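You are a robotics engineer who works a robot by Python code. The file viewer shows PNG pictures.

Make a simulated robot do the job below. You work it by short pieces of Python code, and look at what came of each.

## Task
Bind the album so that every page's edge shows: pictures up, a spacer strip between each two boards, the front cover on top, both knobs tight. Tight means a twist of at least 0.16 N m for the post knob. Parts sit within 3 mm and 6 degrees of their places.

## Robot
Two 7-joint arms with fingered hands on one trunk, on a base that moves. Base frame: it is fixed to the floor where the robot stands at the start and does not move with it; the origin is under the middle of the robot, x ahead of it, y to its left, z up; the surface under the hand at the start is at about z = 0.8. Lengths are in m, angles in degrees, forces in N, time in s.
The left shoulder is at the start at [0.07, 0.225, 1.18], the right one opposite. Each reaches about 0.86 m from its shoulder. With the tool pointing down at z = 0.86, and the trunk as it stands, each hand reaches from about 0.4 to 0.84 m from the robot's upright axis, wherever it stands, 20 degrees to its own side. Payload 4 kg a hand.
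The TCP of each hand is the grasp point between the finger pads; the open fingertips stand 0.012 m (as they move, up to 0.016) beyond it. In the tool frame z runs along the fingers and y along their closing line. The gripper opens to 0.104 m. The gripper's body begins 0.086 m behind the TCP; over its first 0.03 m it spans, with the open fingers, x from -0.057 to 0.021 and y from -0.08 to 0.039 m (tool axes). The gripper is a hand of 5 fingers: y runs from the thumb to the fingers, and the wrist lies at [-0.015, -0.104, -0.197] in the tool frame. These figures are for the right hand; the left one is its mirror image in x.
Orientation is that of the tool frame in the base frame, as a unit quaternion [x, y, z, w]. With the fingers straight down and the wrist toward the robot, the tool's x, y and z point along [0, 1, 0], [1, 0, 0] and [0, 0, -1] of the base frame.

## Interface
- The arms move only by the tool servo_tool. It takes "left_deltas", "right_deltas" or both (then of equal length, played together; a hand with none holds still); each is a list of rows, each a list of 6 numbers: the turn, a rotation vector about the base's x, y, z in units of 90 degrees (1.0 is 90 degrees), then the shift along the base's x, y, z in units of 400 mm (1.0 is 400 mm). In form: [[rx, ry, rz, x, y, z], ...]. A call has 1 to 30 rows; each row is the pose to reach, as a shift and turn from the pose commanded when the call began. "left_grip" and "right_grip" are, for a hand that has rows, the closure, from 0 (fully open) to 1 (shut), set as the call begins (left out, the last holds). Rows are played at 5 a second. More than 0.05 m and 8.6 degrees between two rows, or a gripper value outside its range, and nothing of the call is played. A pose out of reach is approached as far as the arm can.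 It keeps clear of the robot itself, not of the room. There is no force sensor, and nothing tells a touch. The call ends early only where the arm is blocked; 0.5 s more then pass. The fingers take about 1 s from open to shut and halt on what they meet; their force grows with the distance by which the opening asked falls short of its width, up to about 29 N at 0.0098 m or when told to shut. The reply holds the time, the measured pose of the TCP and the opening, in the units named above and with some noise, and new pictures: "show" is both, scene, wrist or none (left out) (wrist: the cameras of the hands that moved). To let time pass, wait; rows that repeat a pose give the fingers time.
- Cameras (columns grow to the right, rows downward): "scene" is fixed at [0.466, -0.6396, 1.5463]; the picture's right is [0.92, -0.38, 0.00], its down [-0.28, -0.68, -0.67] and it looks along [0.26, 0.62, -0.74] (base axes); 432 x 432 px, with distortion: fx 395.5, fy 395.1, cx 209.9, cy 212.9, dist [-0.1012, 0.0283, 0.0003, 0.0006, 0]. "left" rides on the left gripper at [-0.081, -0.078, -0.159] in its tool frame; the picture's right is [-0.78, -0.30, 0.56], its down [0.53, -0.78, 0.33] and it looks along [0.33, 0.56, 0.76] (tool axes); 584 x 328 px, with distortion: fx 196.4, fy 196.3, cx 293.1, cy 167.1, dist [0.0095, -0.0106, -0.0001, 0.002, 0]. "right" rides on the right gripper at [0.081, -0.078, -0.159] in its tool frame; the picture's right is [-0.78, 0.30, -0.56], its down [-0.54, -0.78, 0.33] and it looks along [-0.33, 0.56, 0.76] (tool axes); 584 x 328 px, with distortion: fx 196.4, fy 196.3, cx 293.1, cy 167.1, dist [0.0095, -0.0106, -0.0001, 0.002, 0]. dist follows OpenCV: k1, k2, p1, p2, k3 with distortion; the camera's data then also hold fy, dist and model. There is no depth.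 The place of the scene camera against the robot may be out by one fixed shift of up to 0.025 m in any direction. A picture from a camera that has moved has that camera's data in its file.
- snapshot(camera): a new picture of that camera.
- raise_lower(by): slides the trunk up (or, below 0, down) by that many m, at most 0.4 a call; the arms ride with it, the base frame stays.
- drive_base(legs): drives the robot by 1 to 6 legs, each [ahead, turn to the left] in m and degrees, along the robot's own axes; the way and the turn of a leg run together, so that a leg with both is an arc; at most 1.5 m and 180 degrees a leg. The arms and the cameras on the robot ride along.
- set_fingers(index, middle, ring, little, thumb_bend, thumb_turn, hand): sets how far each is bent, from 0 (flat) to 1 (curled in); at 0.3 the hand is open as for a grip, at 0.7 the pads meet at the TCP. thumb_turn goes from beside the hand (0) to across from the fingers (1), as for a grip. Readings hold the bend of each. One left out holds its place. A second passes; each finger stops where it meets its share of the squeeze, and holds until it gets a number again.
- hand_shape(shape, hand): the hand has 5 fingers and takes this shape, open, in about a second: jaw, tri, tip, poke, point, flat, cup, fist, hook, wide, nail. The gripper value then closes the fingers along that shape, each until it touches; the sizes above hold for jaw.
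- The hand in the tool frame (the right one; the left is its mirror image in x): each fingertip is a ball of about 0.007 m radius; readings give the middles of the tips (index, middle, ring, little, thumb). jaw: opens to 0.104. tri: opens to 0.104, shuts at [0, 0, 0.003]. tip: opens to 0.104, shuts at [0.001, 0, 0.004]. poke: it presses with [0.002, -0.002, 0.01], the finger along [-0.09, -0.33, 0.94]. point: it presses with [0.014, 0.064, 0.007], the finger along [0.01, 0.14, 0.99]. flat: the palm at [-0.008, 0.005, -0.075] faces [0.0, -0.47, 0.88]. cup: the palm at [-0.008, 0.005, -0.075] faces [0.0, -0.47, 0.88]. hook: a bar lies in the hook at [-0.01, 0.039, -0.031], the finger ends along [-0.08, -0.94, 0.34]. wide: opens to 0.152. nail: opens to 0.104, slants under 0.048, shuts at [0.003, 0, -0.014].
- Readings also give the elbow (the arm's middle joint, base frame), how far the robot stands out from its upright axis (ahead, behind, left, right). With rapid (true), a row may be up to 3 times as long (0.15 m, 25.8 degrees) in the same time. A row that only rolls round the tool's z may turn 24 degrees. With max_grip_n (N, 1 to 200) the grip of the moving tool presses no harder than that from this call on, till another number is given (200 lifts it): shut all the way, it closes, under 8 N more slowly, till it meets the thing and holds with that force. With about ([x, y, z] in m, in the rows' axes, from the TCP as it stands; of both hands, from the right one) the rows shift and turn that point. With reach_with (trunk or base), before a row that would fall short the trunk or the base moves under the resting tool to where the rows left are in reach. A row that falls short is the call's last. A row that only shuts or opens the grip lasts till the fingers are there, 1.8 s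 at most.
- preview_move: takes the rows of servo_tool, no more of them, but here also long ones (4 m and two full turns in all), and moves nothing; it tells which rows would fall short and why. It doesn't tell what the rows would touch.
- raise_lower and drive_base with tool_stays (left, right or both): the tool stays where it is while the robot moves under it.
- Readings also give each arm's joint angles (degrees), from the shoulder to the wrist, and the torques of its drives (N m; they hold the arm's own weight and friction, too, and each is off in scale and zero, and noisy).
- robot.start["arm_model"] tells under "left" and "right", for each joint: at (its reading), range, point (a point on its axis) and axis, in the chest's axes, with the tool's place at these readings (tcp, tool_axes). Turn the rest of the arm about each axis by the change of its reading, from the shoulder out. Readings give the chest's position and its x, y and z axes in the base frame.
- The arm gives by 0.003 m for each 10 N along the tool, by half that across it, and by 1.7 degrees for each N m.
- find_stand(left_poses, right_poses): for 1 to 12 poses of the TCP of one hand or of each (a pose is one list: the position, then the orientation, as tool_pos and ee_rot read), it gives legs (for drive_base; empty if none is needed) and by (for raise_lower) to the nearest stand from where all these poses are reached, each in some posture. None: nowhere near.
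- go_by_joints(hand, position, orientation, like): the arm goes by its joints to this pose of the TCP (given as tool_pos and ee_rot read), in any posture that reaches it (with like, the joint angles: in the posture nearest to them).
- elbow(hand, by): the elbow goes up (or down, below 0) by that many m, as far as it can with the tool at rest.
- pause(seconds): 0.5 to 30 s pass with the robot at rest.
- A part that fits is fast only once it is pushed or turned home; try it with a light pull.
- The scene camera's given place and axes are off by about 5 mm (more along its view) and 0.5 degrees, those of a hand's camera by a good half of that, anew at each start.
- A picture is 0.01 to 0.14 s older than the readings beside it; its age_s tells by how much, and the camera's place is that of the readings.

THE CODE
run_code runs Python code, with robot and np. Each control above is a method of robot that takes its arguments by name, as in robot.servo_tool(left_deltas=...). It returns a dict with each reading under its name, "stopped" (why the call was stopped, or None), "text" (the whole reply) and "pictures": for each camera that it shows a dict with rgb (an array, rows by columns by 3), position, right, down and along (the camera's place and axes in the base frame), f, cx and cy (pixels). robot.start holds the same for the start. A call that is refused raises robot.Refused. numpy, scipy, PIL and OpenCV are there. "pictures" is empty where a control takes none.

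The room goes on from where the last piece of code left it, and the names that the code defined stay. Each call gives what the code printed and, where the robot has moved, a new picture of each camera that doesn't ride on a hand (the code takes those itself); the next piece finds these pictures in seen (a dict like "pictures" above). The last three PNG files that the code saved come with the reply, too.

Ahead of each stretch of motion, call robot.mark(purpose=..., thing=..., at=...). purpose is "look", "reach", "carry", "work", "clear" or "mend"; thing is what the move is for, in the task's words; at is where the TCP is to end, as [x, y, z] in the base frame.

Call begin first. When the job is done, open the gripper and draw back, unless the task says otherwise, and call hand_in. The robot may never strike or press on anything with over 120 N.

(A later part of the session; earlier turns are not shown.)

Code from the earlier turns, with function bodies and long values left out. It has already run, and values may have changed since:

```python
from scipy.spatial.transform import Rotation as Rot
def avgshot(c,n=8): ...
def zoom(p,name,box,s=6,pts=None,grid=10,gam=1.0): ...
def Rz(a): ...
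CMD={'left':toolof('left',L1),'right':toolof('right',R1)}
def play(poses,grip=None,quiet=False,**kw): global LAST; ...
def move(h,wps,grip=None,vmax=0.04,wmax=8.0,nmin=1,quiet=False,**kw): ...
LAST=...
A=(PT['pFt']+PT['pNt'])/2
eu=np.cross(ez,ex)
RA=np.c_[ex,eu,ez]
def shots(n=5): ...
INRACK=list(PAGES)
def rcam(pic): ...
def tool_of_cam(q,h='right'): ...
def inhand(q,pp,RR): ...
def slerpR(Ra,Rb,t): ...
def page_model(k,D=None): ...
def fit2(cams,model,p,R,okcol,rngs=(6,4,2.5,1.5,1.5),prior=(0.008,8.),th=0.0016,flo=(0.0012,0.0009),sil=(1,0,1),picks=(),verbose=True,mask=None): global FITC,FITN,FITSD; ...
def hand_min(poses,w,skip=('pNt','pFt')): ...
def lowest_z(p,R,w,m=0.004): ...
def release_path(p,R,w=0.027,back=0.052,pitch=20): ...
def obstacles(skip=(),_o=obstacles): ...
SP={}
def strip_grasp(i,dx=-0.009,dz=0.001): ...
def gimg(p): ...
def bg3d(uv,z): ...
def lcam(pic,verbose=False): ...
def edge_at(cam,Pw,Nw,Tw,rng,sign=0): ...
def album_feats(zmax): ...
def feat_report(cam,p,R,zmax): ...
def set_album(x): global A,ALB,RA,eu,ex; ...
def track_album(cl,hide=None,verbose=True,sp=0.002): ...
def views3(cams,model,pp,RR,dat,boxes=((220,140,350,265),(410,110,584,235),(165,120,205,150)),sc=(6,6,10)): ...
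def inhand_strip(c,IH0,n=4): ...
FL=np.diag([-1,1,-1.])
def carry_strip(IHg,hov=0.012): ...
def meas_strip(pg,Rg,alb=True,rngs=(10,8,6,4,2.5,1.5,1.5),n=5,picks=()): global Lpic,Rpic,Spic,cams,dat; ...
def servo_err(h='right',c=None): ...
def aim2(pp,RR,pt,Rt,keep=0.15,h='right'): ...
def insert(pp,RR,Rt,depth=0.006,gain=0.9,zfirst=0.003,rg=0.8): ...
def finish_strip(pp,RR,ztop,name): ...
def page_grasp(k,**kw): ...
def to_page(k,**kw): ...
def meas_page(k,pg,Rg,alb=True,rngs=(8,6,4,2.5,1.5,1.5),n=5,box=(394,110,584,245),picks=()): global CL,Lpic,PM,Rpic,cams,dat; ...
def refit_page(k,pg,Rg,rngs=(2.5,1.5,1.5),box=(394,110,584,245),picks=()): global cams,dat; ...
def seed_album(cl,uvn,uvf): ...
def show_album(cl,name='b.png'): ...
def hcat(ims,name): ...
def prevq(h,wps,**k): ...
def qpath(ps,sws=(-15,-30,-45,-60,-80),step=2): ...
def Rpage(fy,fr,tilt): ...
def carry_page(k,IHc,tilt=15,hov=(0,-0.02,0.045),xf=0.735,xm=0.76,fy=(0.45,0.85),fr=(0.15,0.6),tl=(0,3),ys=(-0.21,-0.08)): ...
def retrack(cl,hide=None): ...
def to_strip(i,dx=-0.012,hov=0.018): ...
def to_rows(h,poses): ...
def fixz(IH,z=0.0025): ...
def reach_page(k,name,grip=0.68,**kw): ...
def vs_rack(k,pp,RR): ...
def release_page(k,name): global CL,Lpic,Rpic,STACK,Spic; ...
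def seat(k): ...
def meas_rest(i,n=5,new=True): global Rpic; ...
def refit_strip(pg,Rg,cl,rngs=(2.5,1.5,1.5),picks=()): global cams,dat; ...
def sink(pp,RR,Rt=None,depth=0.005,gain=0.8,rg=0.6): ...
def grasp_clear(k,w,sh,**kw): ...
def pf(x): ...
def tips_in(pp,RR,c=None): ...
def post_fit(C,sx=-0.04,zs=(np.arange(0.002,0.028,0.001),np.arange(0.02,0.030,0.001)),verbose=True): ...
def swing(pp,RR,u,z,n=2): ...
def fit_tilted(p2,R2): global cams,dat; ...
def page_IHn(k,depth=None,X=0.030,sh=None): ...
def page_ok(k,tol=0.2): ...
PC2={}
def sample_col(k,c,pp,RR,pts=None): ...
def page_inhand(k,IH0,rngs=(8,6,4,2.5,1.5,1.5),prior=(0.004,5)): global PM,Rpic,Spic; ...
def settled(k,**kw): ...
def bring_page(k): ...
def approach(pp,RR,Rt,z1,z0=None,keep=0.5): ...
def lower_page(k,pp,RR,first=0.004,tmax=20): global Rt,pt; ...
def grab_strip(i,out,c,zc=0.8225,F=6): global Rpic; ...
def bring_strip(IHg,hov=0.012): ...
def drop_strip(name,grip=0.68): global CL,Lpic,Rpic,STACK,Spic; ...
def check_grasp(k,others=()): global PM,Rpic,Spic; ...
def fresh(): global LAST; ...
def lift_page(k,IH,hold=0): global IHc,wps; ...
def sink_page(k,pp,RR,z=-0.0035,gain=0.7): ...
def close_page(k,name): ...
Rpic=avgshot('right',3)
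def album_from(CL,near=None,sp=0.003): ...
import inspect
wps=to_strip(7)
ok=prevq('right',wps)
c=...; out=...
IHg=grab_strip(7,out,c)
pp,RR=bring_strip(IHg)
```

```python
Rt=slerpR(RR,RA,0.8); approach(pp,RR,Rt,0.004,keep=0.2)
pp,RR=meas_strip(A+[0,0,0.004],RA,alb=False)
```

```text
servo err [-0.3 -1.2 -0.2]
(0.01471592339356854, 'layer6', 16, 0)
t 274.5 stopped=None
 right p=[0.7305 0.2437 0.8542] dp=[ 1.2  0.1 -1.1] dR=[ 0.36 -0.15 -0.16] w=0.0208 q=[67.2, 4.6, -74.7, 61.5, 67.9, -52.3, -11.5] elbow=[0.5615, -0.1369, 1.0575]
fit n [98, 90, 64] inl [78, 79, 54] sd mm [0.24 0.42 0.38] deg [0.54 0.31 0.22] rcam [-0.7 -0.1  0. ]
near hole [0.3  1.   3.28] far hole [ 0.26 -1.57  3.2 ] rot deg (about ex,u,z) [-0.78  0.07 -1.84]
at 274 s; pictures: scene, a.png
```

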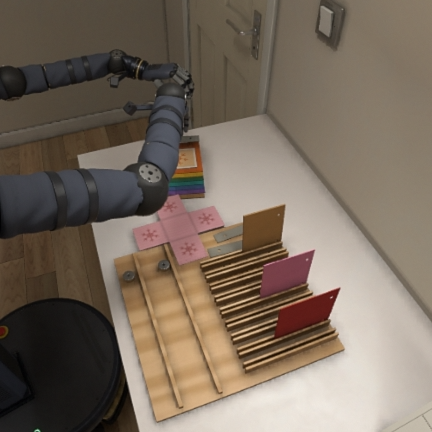

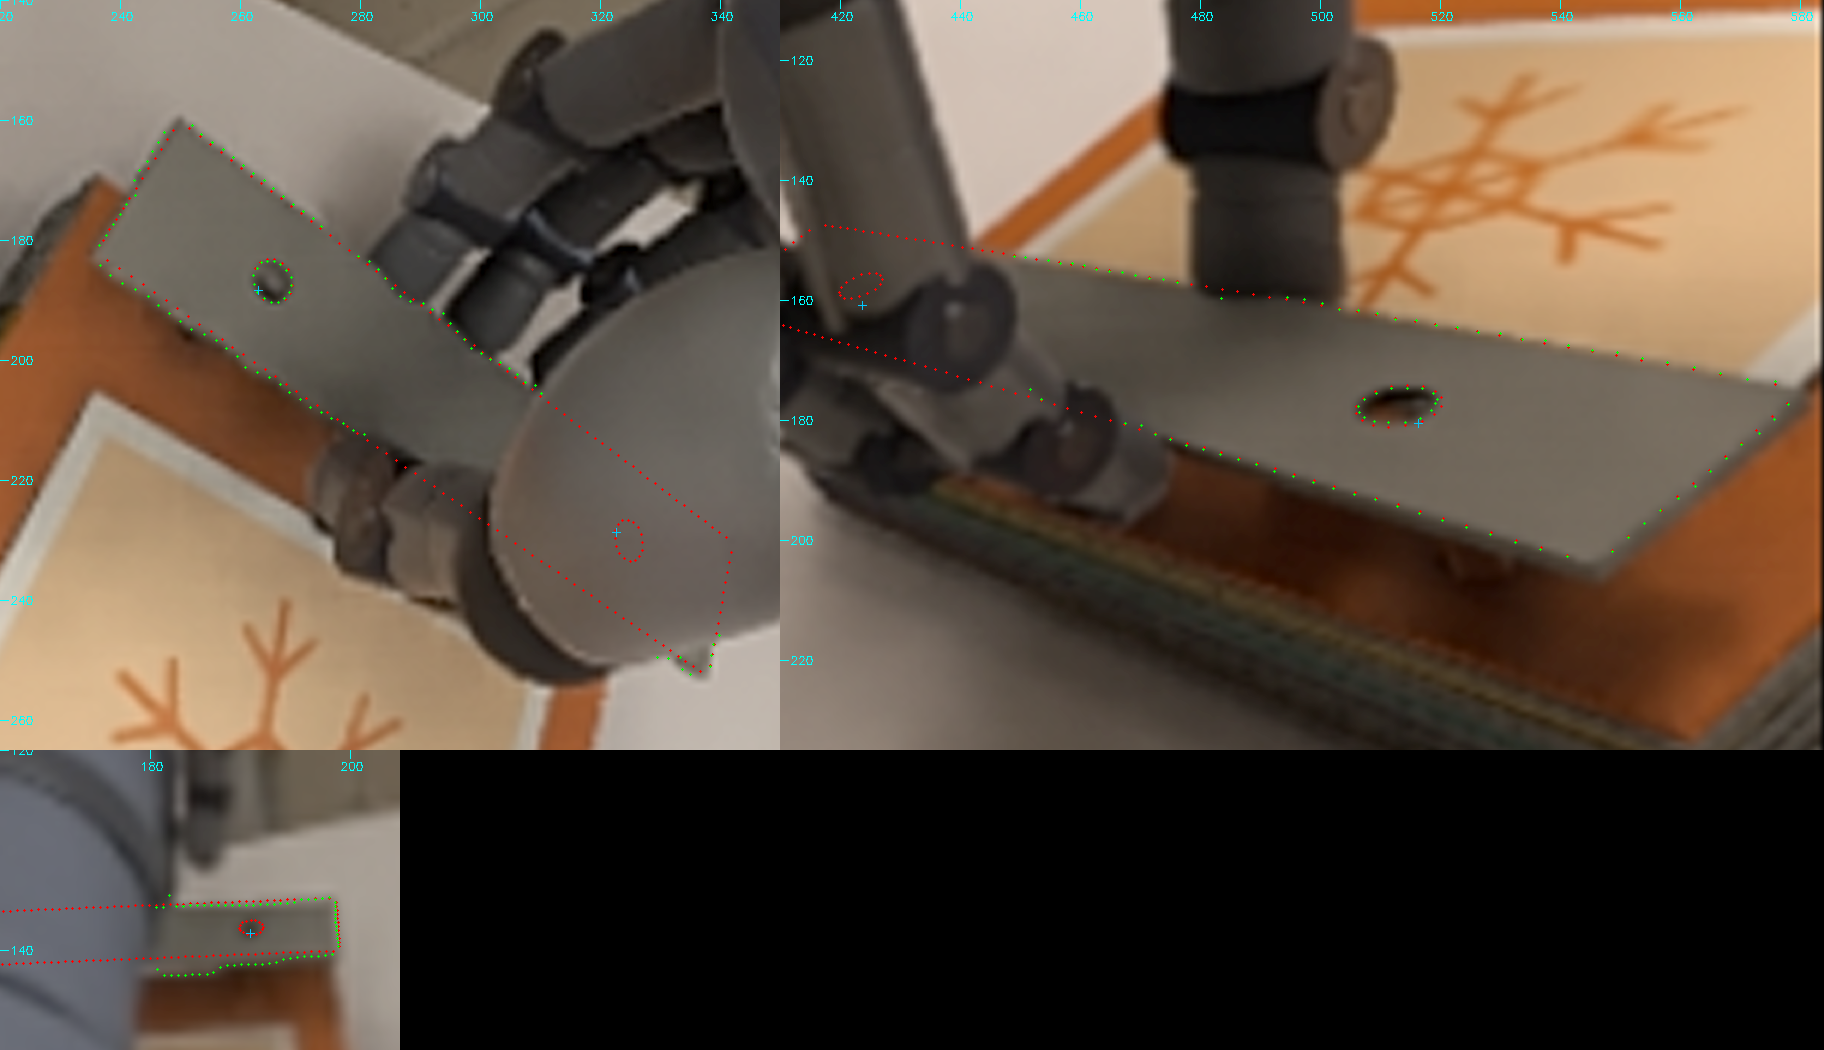

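```python
print(LAST['right_fingertips'])
pp2,RR2=meas_strip(pp,RR,alb=False)
c=rcam(Rpic);ih=inhand(c,pp2,RR2);print((ih[0]*1000).round(1),np.degrees(Rot.from_matrix(FL.T@ih[1]).as_rotvec()).round(1))
```

```text
[[0.0056, 0.0184, 0.0037], [-0.0109, 0.0179, 0.0041], [-0.0287, 0.0157, -0.0007], [-0.042, 0.0139, -0.0115], [0.0005, -0.0187, 0.0027]]
fit n [99, 91, 63] inl [77, 79, 53] sd mm [0.24 0.42 0.38] deg [0.54 0.31 0.21] rcam [-0.7 -0.1  0.1]
near hole [0.28 1.02 3.31] far hole [ 0.24 -1.58  3.16] rot deg (about ex,u,z) [-0.76  0.12 -1.86]
[-12.3  -0.9   4.2] [-1.8  3.1 -3.4]
at 274 s; pictures: a.png
```

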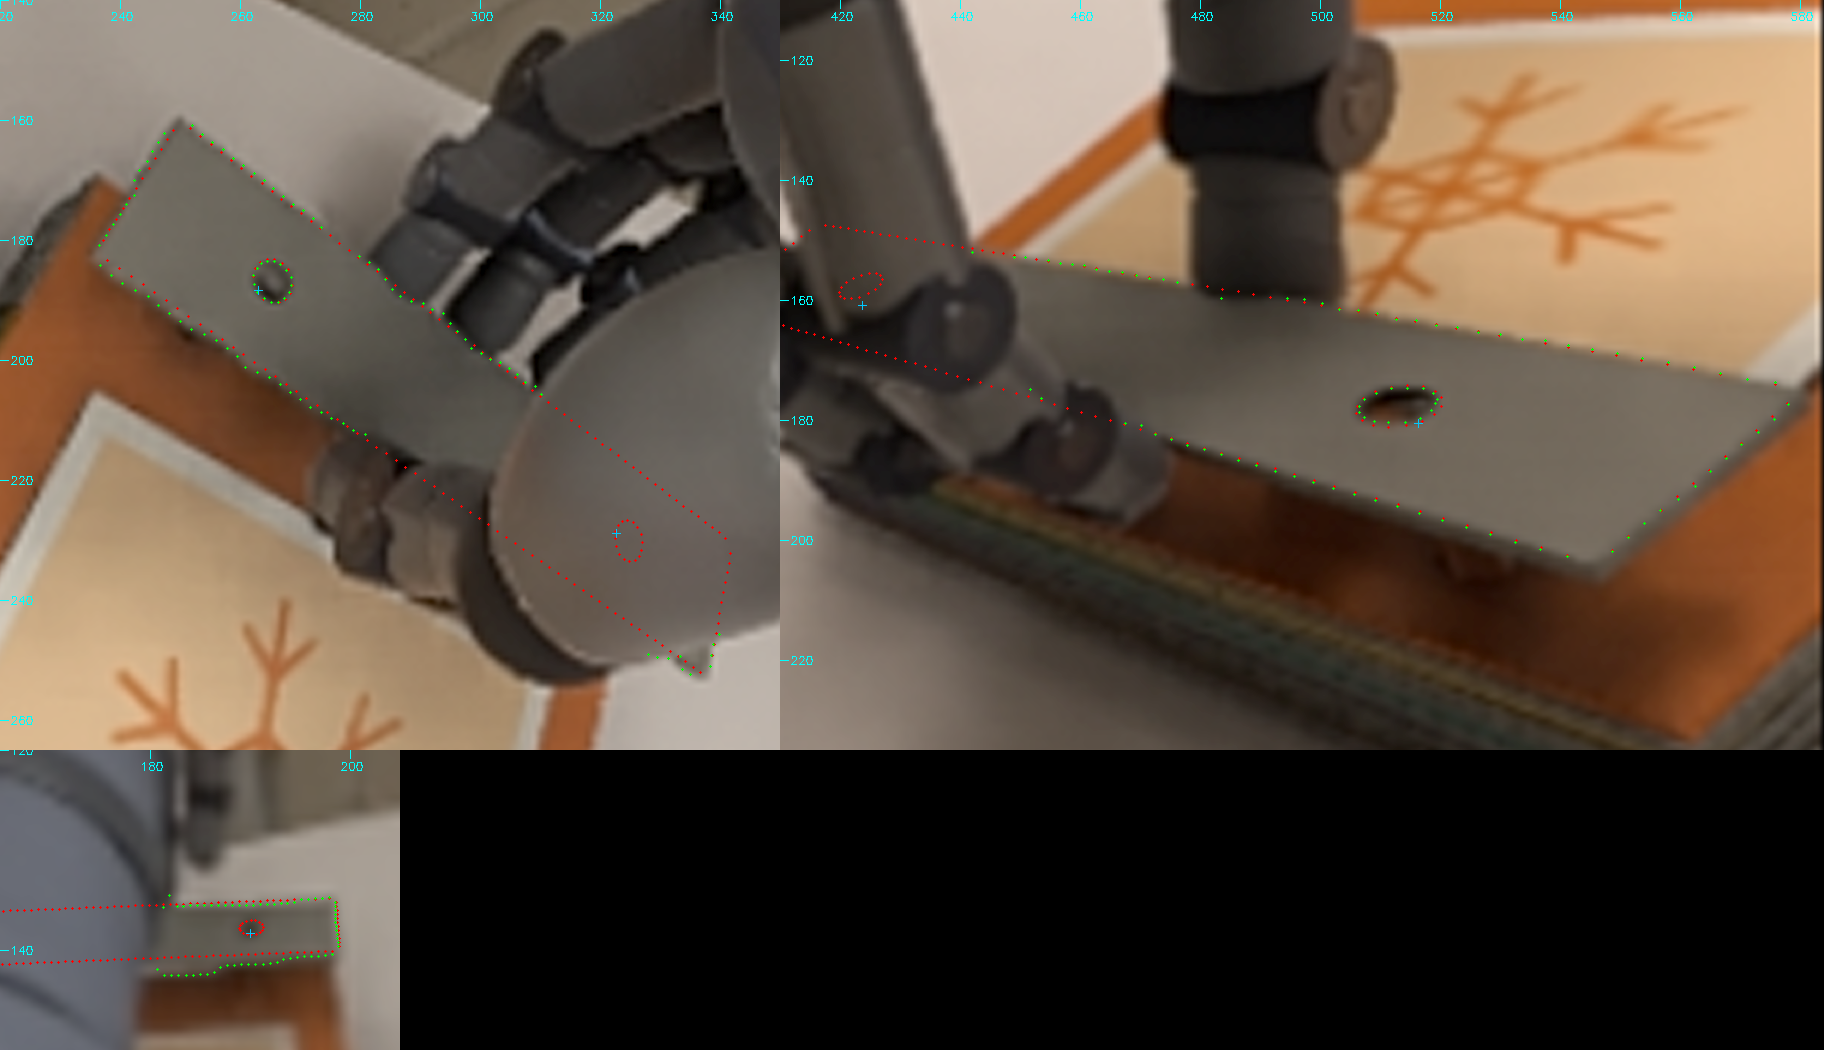

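```python
pp,RR=pp2,RR2
r=sink(pp,RR,gain=0.7,rg=0.9);print(r['right_fingertips'])
pp,RR=meas_strip(A+[0,0,-0.005],RA,alb=False)
```

```text
t 275.6 stopped=None
 right p=[0.7295 0.2433 0.8464] dp=[ 0.5 -0.1 -0.7] dR=[ 0.02 -0.    0.15] w=0.0203 q=[66.4, 4.3, -74.3, 60.0, 69.5, -51.6, -15.4] elbow=[0.5577, -0.1351, 1.0533]
[[0.0056, 0.0184, 0.0037], [-0.0109, 0.0179, 0.0041], [-0.0287, 0.0157, -0.0007], [-0.042, 0.0139, -0.0115], [0.0006, -0.0182, 0.0032]]
fit n [96, 88, 56] inl [82, 76, 53] sd mm [0.23 0.42 0.4 ] deg [0.56 0.3  0.2 ] rcam [ 0.3  0.2 -0. ]
near hole [ 0.43  0.05 -4.57] far hole [ 0.42  0.84 -4.54] rot deg (about ex,u,z) [-0.14 -0.02  0.56]
at 276 s; pictures: scene, a.png
```

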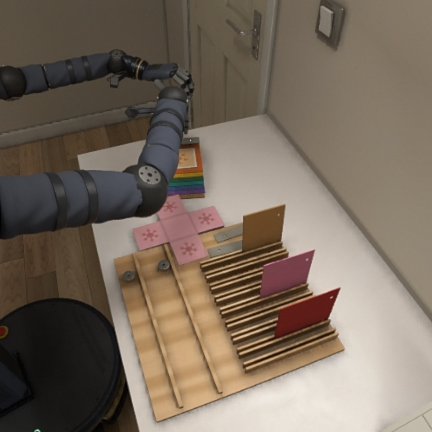

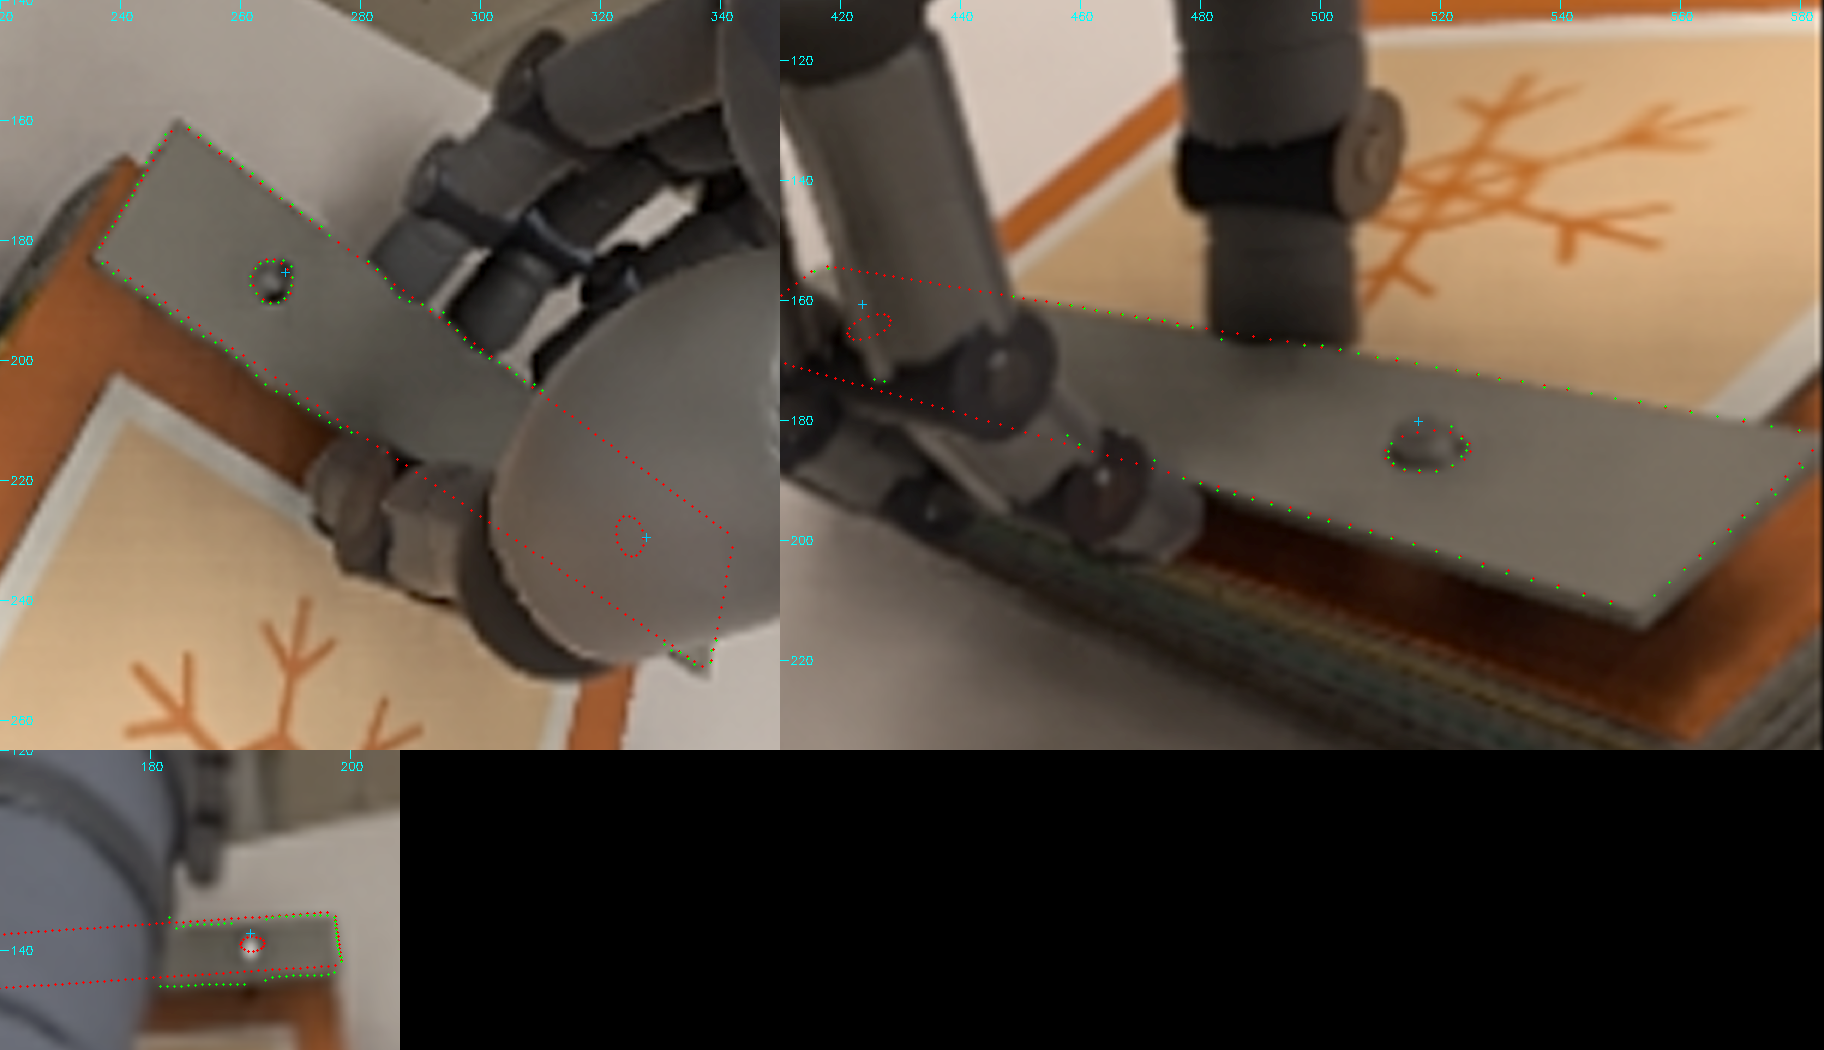

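```python
drop_strip('spacer strip 7')
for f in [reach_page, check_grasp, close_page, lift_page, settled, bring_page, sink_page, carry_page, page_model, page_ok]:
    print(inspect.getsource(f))
print(PC2.keys(), INRACK.keys())
```

```text
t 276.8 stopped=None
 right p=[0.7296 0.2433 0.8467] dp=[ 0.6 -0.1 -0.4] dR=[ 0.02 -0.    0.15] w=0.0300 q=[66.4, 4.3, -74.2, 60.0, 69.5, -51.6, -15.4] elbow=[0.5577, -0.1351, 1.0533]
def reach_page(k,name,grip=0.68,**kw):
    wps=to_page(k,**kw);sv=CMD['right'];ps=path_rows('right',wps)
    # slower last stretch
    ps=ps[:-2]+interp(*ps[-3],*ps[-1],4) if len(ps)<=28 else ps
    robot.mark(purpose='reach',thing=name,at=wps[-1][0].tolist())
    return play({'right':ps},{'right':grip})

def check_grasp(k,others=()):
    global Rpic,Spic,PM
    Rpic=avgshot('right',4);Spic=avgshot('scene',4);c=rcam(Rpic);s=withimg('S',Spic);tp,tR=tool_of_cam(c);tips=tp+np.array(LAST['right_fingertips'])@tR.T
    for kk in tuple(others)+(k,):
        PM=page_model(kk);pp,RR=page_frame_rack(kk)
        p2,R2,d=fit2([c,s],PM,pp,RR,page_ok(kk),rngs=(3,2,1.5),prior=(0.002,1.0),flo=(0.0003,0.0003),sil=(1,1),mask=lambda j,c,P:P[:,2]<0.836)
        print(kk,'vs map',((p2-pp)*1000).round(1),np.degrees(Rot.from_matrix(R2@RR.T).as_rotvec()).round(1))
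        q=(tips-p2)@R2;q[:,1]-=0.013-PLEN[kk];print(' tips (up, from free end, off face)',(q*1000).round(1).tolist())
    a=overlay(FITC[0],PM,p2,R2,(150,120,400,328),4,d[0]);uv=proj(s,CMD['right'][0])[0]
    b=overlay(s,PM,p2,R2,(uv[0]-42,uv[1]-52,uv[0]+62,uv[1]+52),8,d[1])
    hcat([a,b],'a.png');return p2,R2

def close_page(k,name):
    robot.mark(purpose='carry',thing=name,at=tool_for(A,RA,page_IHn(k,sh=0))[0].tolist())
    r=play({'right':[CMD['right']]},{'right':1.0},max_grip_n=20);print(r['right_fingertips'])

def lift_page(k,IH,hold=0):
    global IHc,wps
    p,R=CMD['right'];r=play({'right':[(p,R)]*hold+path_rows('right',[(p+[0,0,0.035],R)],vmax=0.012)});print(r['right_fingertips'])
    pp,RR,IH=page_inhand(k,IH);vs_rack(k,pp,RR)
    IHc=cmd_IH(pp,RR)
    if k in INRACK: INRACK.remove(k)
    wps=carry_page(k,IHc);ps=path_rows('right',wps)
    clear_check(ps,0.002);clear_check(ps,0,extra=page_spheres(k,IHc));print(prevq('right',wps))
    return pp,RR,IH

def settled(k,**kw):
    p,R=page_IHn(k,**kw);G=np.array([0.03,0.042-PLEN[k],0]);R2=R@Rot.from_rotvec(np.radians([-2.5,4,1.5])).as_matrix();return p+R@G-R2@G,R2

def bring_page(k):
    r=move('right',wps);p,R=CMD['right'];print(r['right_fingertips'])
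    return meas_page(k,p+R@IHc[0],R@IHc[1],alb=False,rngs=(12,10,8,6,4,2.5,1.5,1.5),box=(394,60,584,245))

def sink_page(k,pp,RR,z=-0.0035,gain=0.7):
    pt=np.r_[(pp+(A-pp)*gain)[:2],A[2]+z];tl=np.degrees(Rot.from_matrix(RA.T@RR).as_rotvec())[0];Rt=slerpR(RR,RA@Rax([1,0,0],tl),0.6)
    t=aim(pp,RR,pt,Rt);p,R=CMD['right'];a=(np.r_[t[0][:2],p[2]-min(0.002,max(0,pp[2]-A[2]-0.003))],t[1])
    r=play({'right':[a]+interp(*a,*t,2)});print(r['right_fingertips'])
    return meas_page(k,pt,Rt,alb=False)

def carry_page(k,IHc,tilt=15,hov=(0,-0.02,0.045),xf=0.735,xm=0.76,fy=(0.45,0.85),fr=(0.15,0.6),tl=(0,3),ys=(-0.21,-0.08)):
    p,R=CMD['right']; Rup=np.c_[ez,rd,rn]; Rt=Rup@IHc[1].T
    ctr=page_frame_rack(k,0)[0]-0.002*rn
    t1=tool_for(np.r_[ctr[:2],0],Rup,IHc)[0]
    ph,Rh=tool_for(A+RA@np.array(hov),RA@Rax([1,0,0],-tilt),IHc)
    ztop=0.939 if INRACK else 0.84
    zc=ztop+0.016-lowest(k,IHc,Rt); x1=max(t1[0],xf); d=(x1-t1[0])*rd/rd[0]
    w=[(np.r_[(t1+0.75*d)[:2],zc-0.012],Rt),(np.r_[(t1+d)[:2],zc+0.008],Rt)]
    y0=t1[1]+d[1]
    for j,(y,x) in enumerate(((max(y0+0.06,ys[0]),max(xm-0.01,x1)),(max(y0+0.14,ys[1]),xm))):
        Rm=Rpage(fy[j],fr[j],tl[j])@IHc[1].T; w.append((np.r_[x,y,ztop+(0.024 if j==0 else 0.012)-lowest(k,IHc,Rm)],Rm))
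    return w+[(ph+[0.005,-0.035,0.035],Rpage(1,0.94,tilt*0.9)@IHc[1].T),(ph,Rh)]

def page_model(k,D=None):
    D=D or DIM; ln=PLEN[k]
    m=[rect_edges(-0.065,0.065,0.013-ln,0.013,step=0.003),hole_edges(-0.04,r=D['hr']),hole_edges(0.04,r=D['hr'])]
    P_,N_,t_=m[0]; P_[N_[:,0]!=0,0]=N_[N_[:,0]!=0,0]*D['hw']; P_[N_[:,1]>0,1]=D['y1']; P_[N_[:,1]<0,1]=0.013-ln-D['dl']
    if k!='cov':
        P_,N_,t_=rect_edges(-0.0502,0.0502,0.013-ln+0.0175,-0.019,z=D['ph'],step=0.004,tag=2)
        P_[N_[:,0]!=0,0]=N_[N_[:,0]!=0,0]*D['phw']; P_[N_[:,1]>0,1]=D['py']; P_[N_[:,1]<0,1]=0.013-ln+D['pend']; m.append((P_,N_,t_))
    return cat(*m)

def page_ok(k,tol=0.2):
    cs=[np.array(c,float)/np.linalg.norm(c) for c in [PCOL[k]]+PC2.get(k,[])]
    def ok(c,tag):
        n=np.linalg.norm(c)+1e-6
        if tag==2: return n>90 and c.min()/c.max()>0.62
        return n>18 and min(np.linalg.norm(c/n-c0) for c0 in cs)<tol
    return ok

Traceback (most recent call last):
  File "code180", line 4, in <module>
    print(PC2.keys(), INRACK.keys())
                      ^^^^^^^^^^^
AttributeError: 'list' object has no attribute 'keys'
at 277 s; pictures: scene, a.png
```

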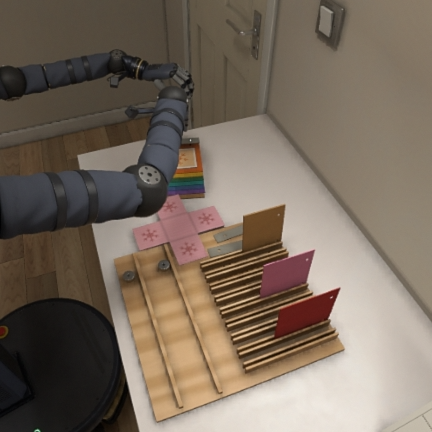

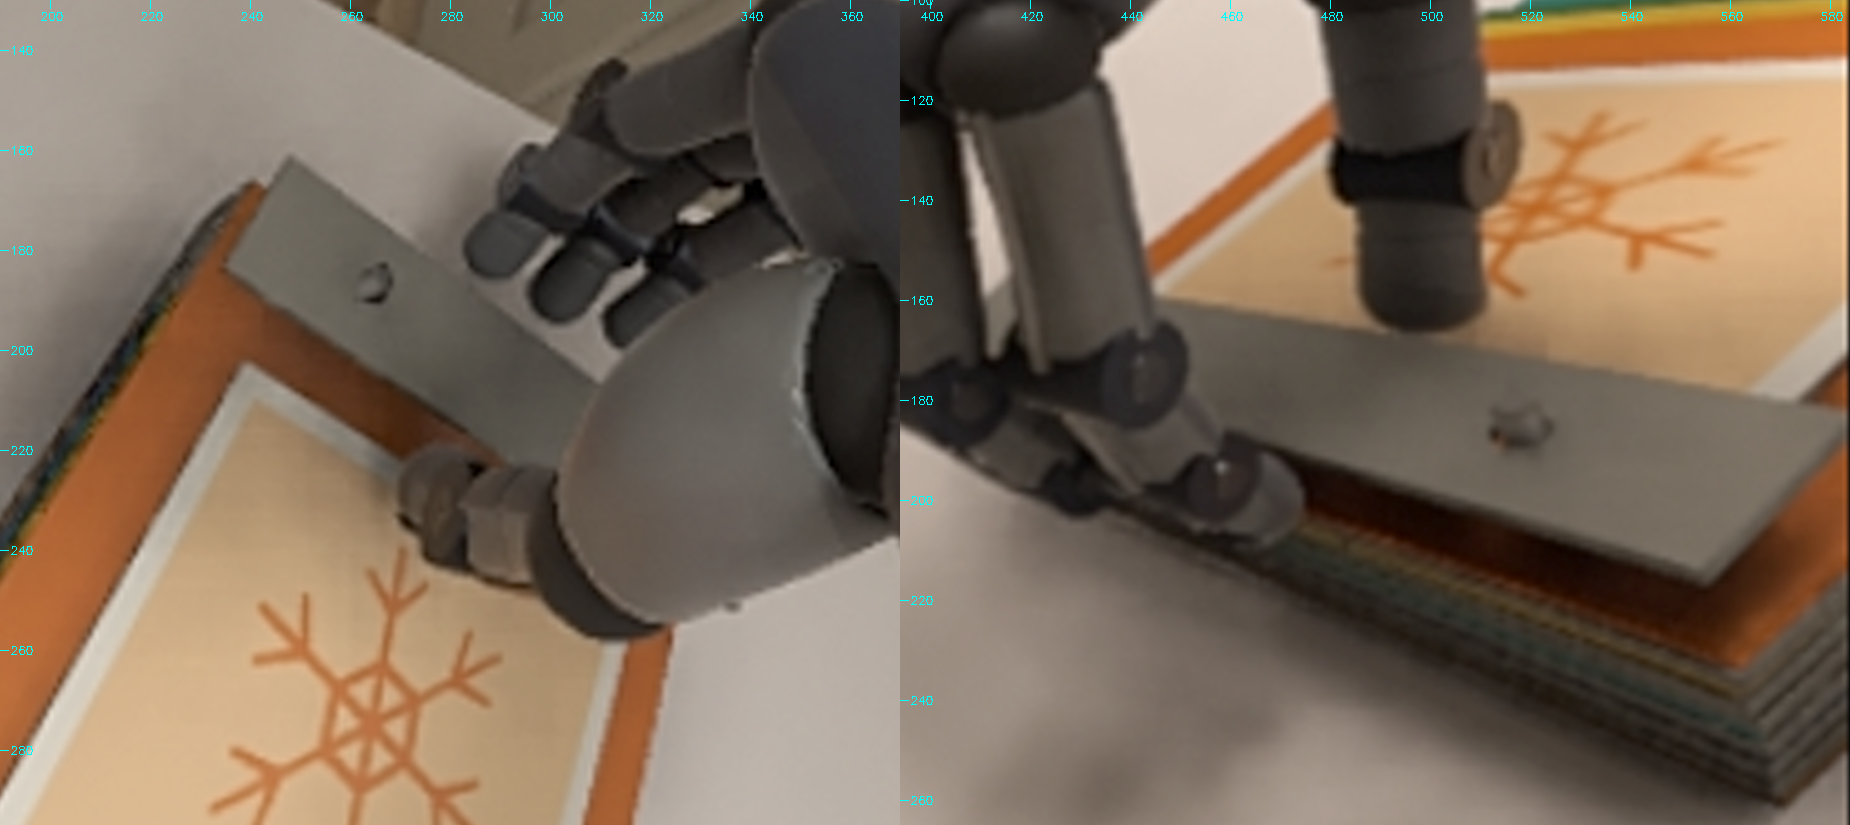

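```python
import time
time.sleep(1.0)
pp,RR=meas_strip(pp,RR,alb=False)
print(LAST.get('time'))
```

```text
fit n [97, 105, 53] inl [83, 89, 39] sd mm [0.23 0.4  0.36] deg [0.54 0.25 0.2 ] rcam [ 0.2 -0.2  0.2]
near hole [ 0.14  0.35 -5.05] far hole [ 0.14  1.3  -4.87] rot deg (about ex,u,z) [-4.79 -0.16  0.67]
None
at 277 s; pictures: a.png
```

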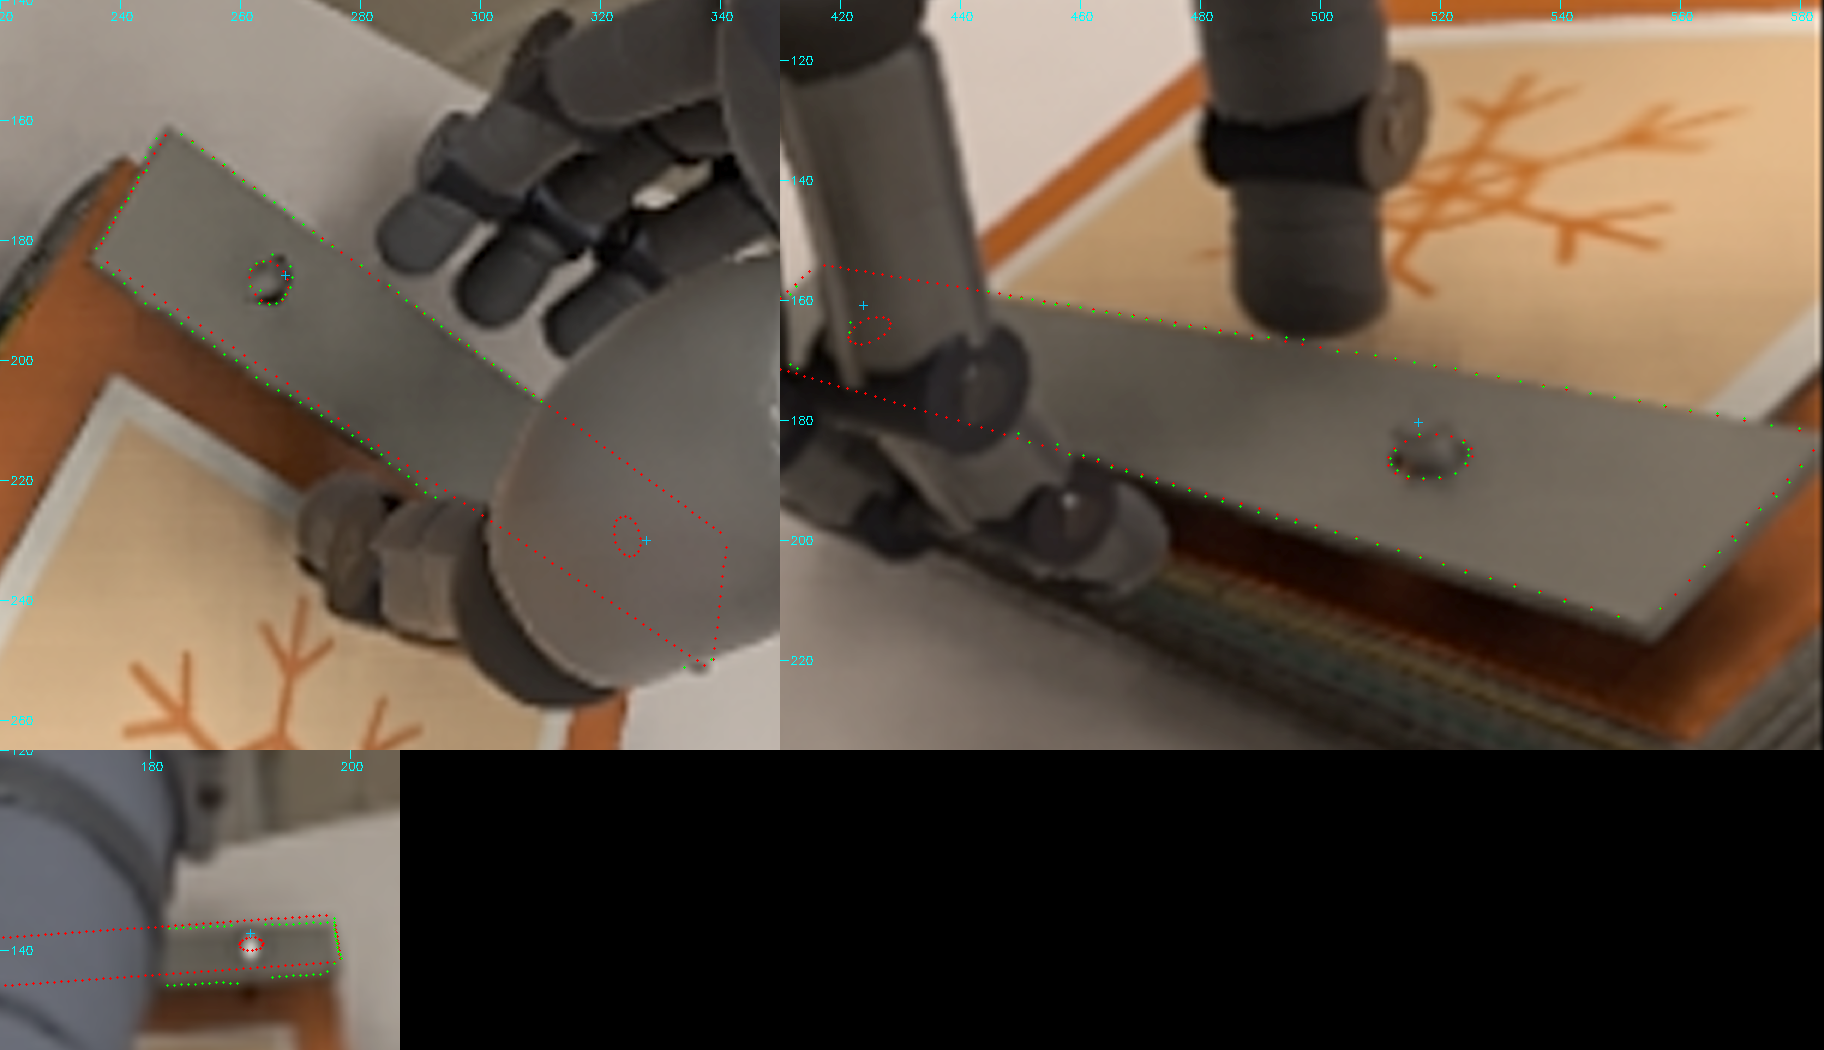

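```python
c=FITC[0];tp,tR=tool_of_cam(c);tips=tp+np.array(LAST['right_fingertips'])@tR.T
q=(tips-pp)@RR;print((q*1000).round(1))
print(((tips-A)@RA*1000).round(1))
hcat([zoom(avgshot('left',6),None,(495,165,545,205),16,gam=.8,grid=10),zoom(avgshot('right',6),None,(245,167,295,207),16,gam=.8,grid=10)],'a.png')
```

```text
[[-19.5  23.8   1.2]
 [ -2.9  23.3   2.7]
 [ 13.8  25.5   7.9]
 [ 27.4  25.   21. ]
 [-11.8 -25.8  -1.9]]
[[-19.7  24.4  -5.8]
 [ -3.   24.2  -4.3]
 [ 13.6  27.1   0.8]
 [ 27.2  27.8  13.9]
 [-11.4 -25.2  -4.7]]
at 277 s; pictures: a.png
```

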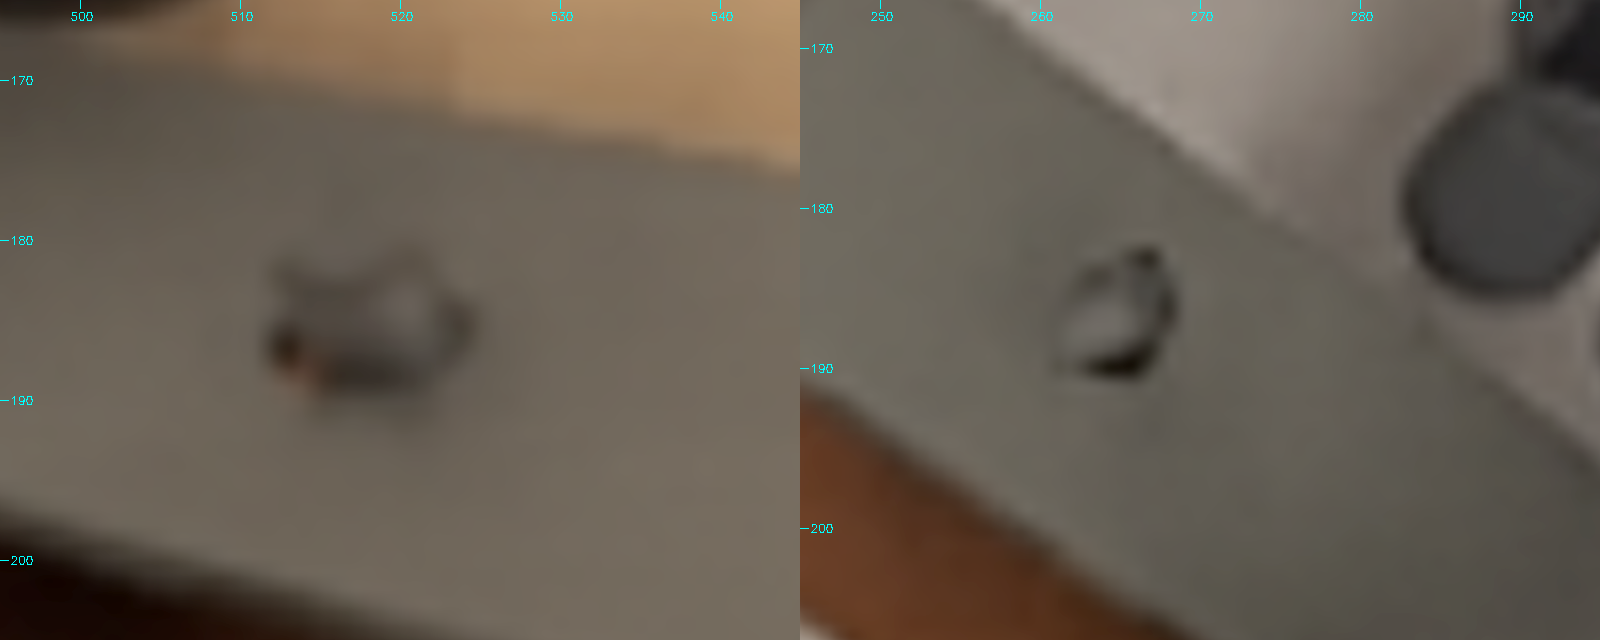

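```python
p,R=CMD['right'];t=p-0.0058*eu-[0,0,0.0015]
robot.mark(purpose='mend',thing='spacer strip 7',at=t.tolist())
r=play({'right':[(p-0.003*eu-[0,0,0.0015],R),(p-0.0046*eu-[0,0,0.0015],R),(t,R)]})
Rpic,Lpic,Spic=shots(3);CL=lcam(Lpic)
hcat([zoom(Rpic,None,(190,130,370,295),5,gam=.8,grid=20),zoom(Lpic,None,(394,100,584,265),5,gam=.8,grid=20)],'a.png')
```

```text
t 277.6 stopped=None
 right p=[0.7293 0.2382 0.8442] dp=[ 2.   0.3 -1.4] dR=[ 0.02 -0.    0.15] w=0.0302 q=[66.0, 5.3, -74.3, 61.4, 69.2, -51.6, -15.0] elbow=[0.5602, -0.1408, 1.0537]
at 278 s; pictures: scene, a.png
```

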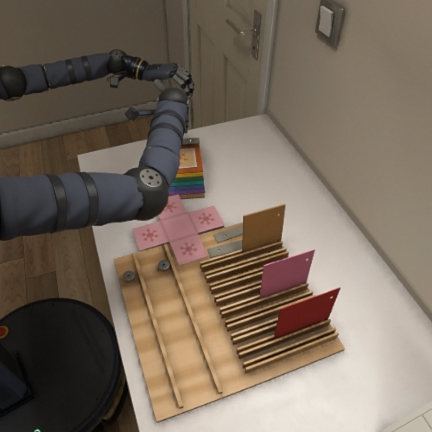

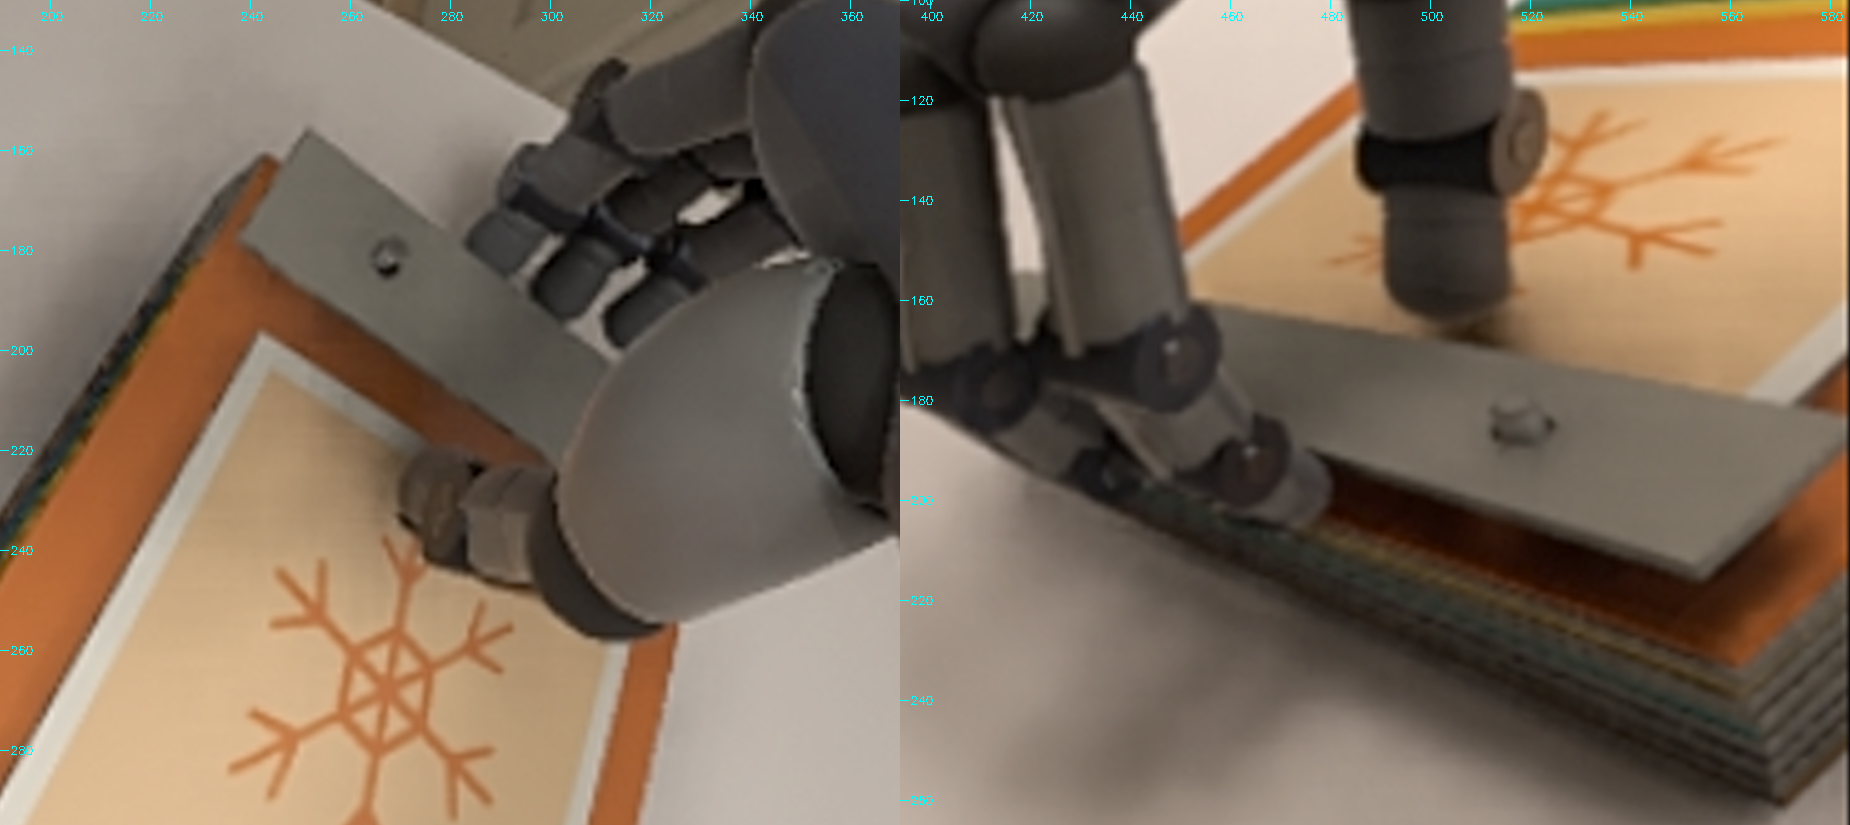

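```python
pp,RR=meas_strip(pp,RR,alb=False)
c=FITC[0];tp,tR=tool_of_cam(c);tips=tp+np.array(LAST['right_fingertips'])@tR.T
q=(tips-pp)@RR;print((q*1000).round(1))
hcat([zoom(avgshot('left',6),None,(495,165,545,205),16,gam=.8,grid=10),zoom(avgshot('right',6),None,(245,162,295,202),16,gam=.8,grid=10)],'b.png')
```

```text
fit n [99, 92, 53] inl [85, 81, 12] sd mm [0.25 0.4  0.38] deg [0.55 0.27 0.18] rcam [-1.1 -0.9 -0.2]
near hole [ 0.21  0.23 -4.78] far hole [ 0.21  0.68 -3.68] rot deg (about ex,u,z) [-1.41 -0.79  0.32]
[[-19.   19.5  -3.3]
 [ -1.8  20.6  -1.5]
 [ 14.7  22.    3.5]
 [ 28.5  22.3  16.5]
 [-10.6 -30.   -2.9]]
at 278 s; pictures: a.png, b.png
```

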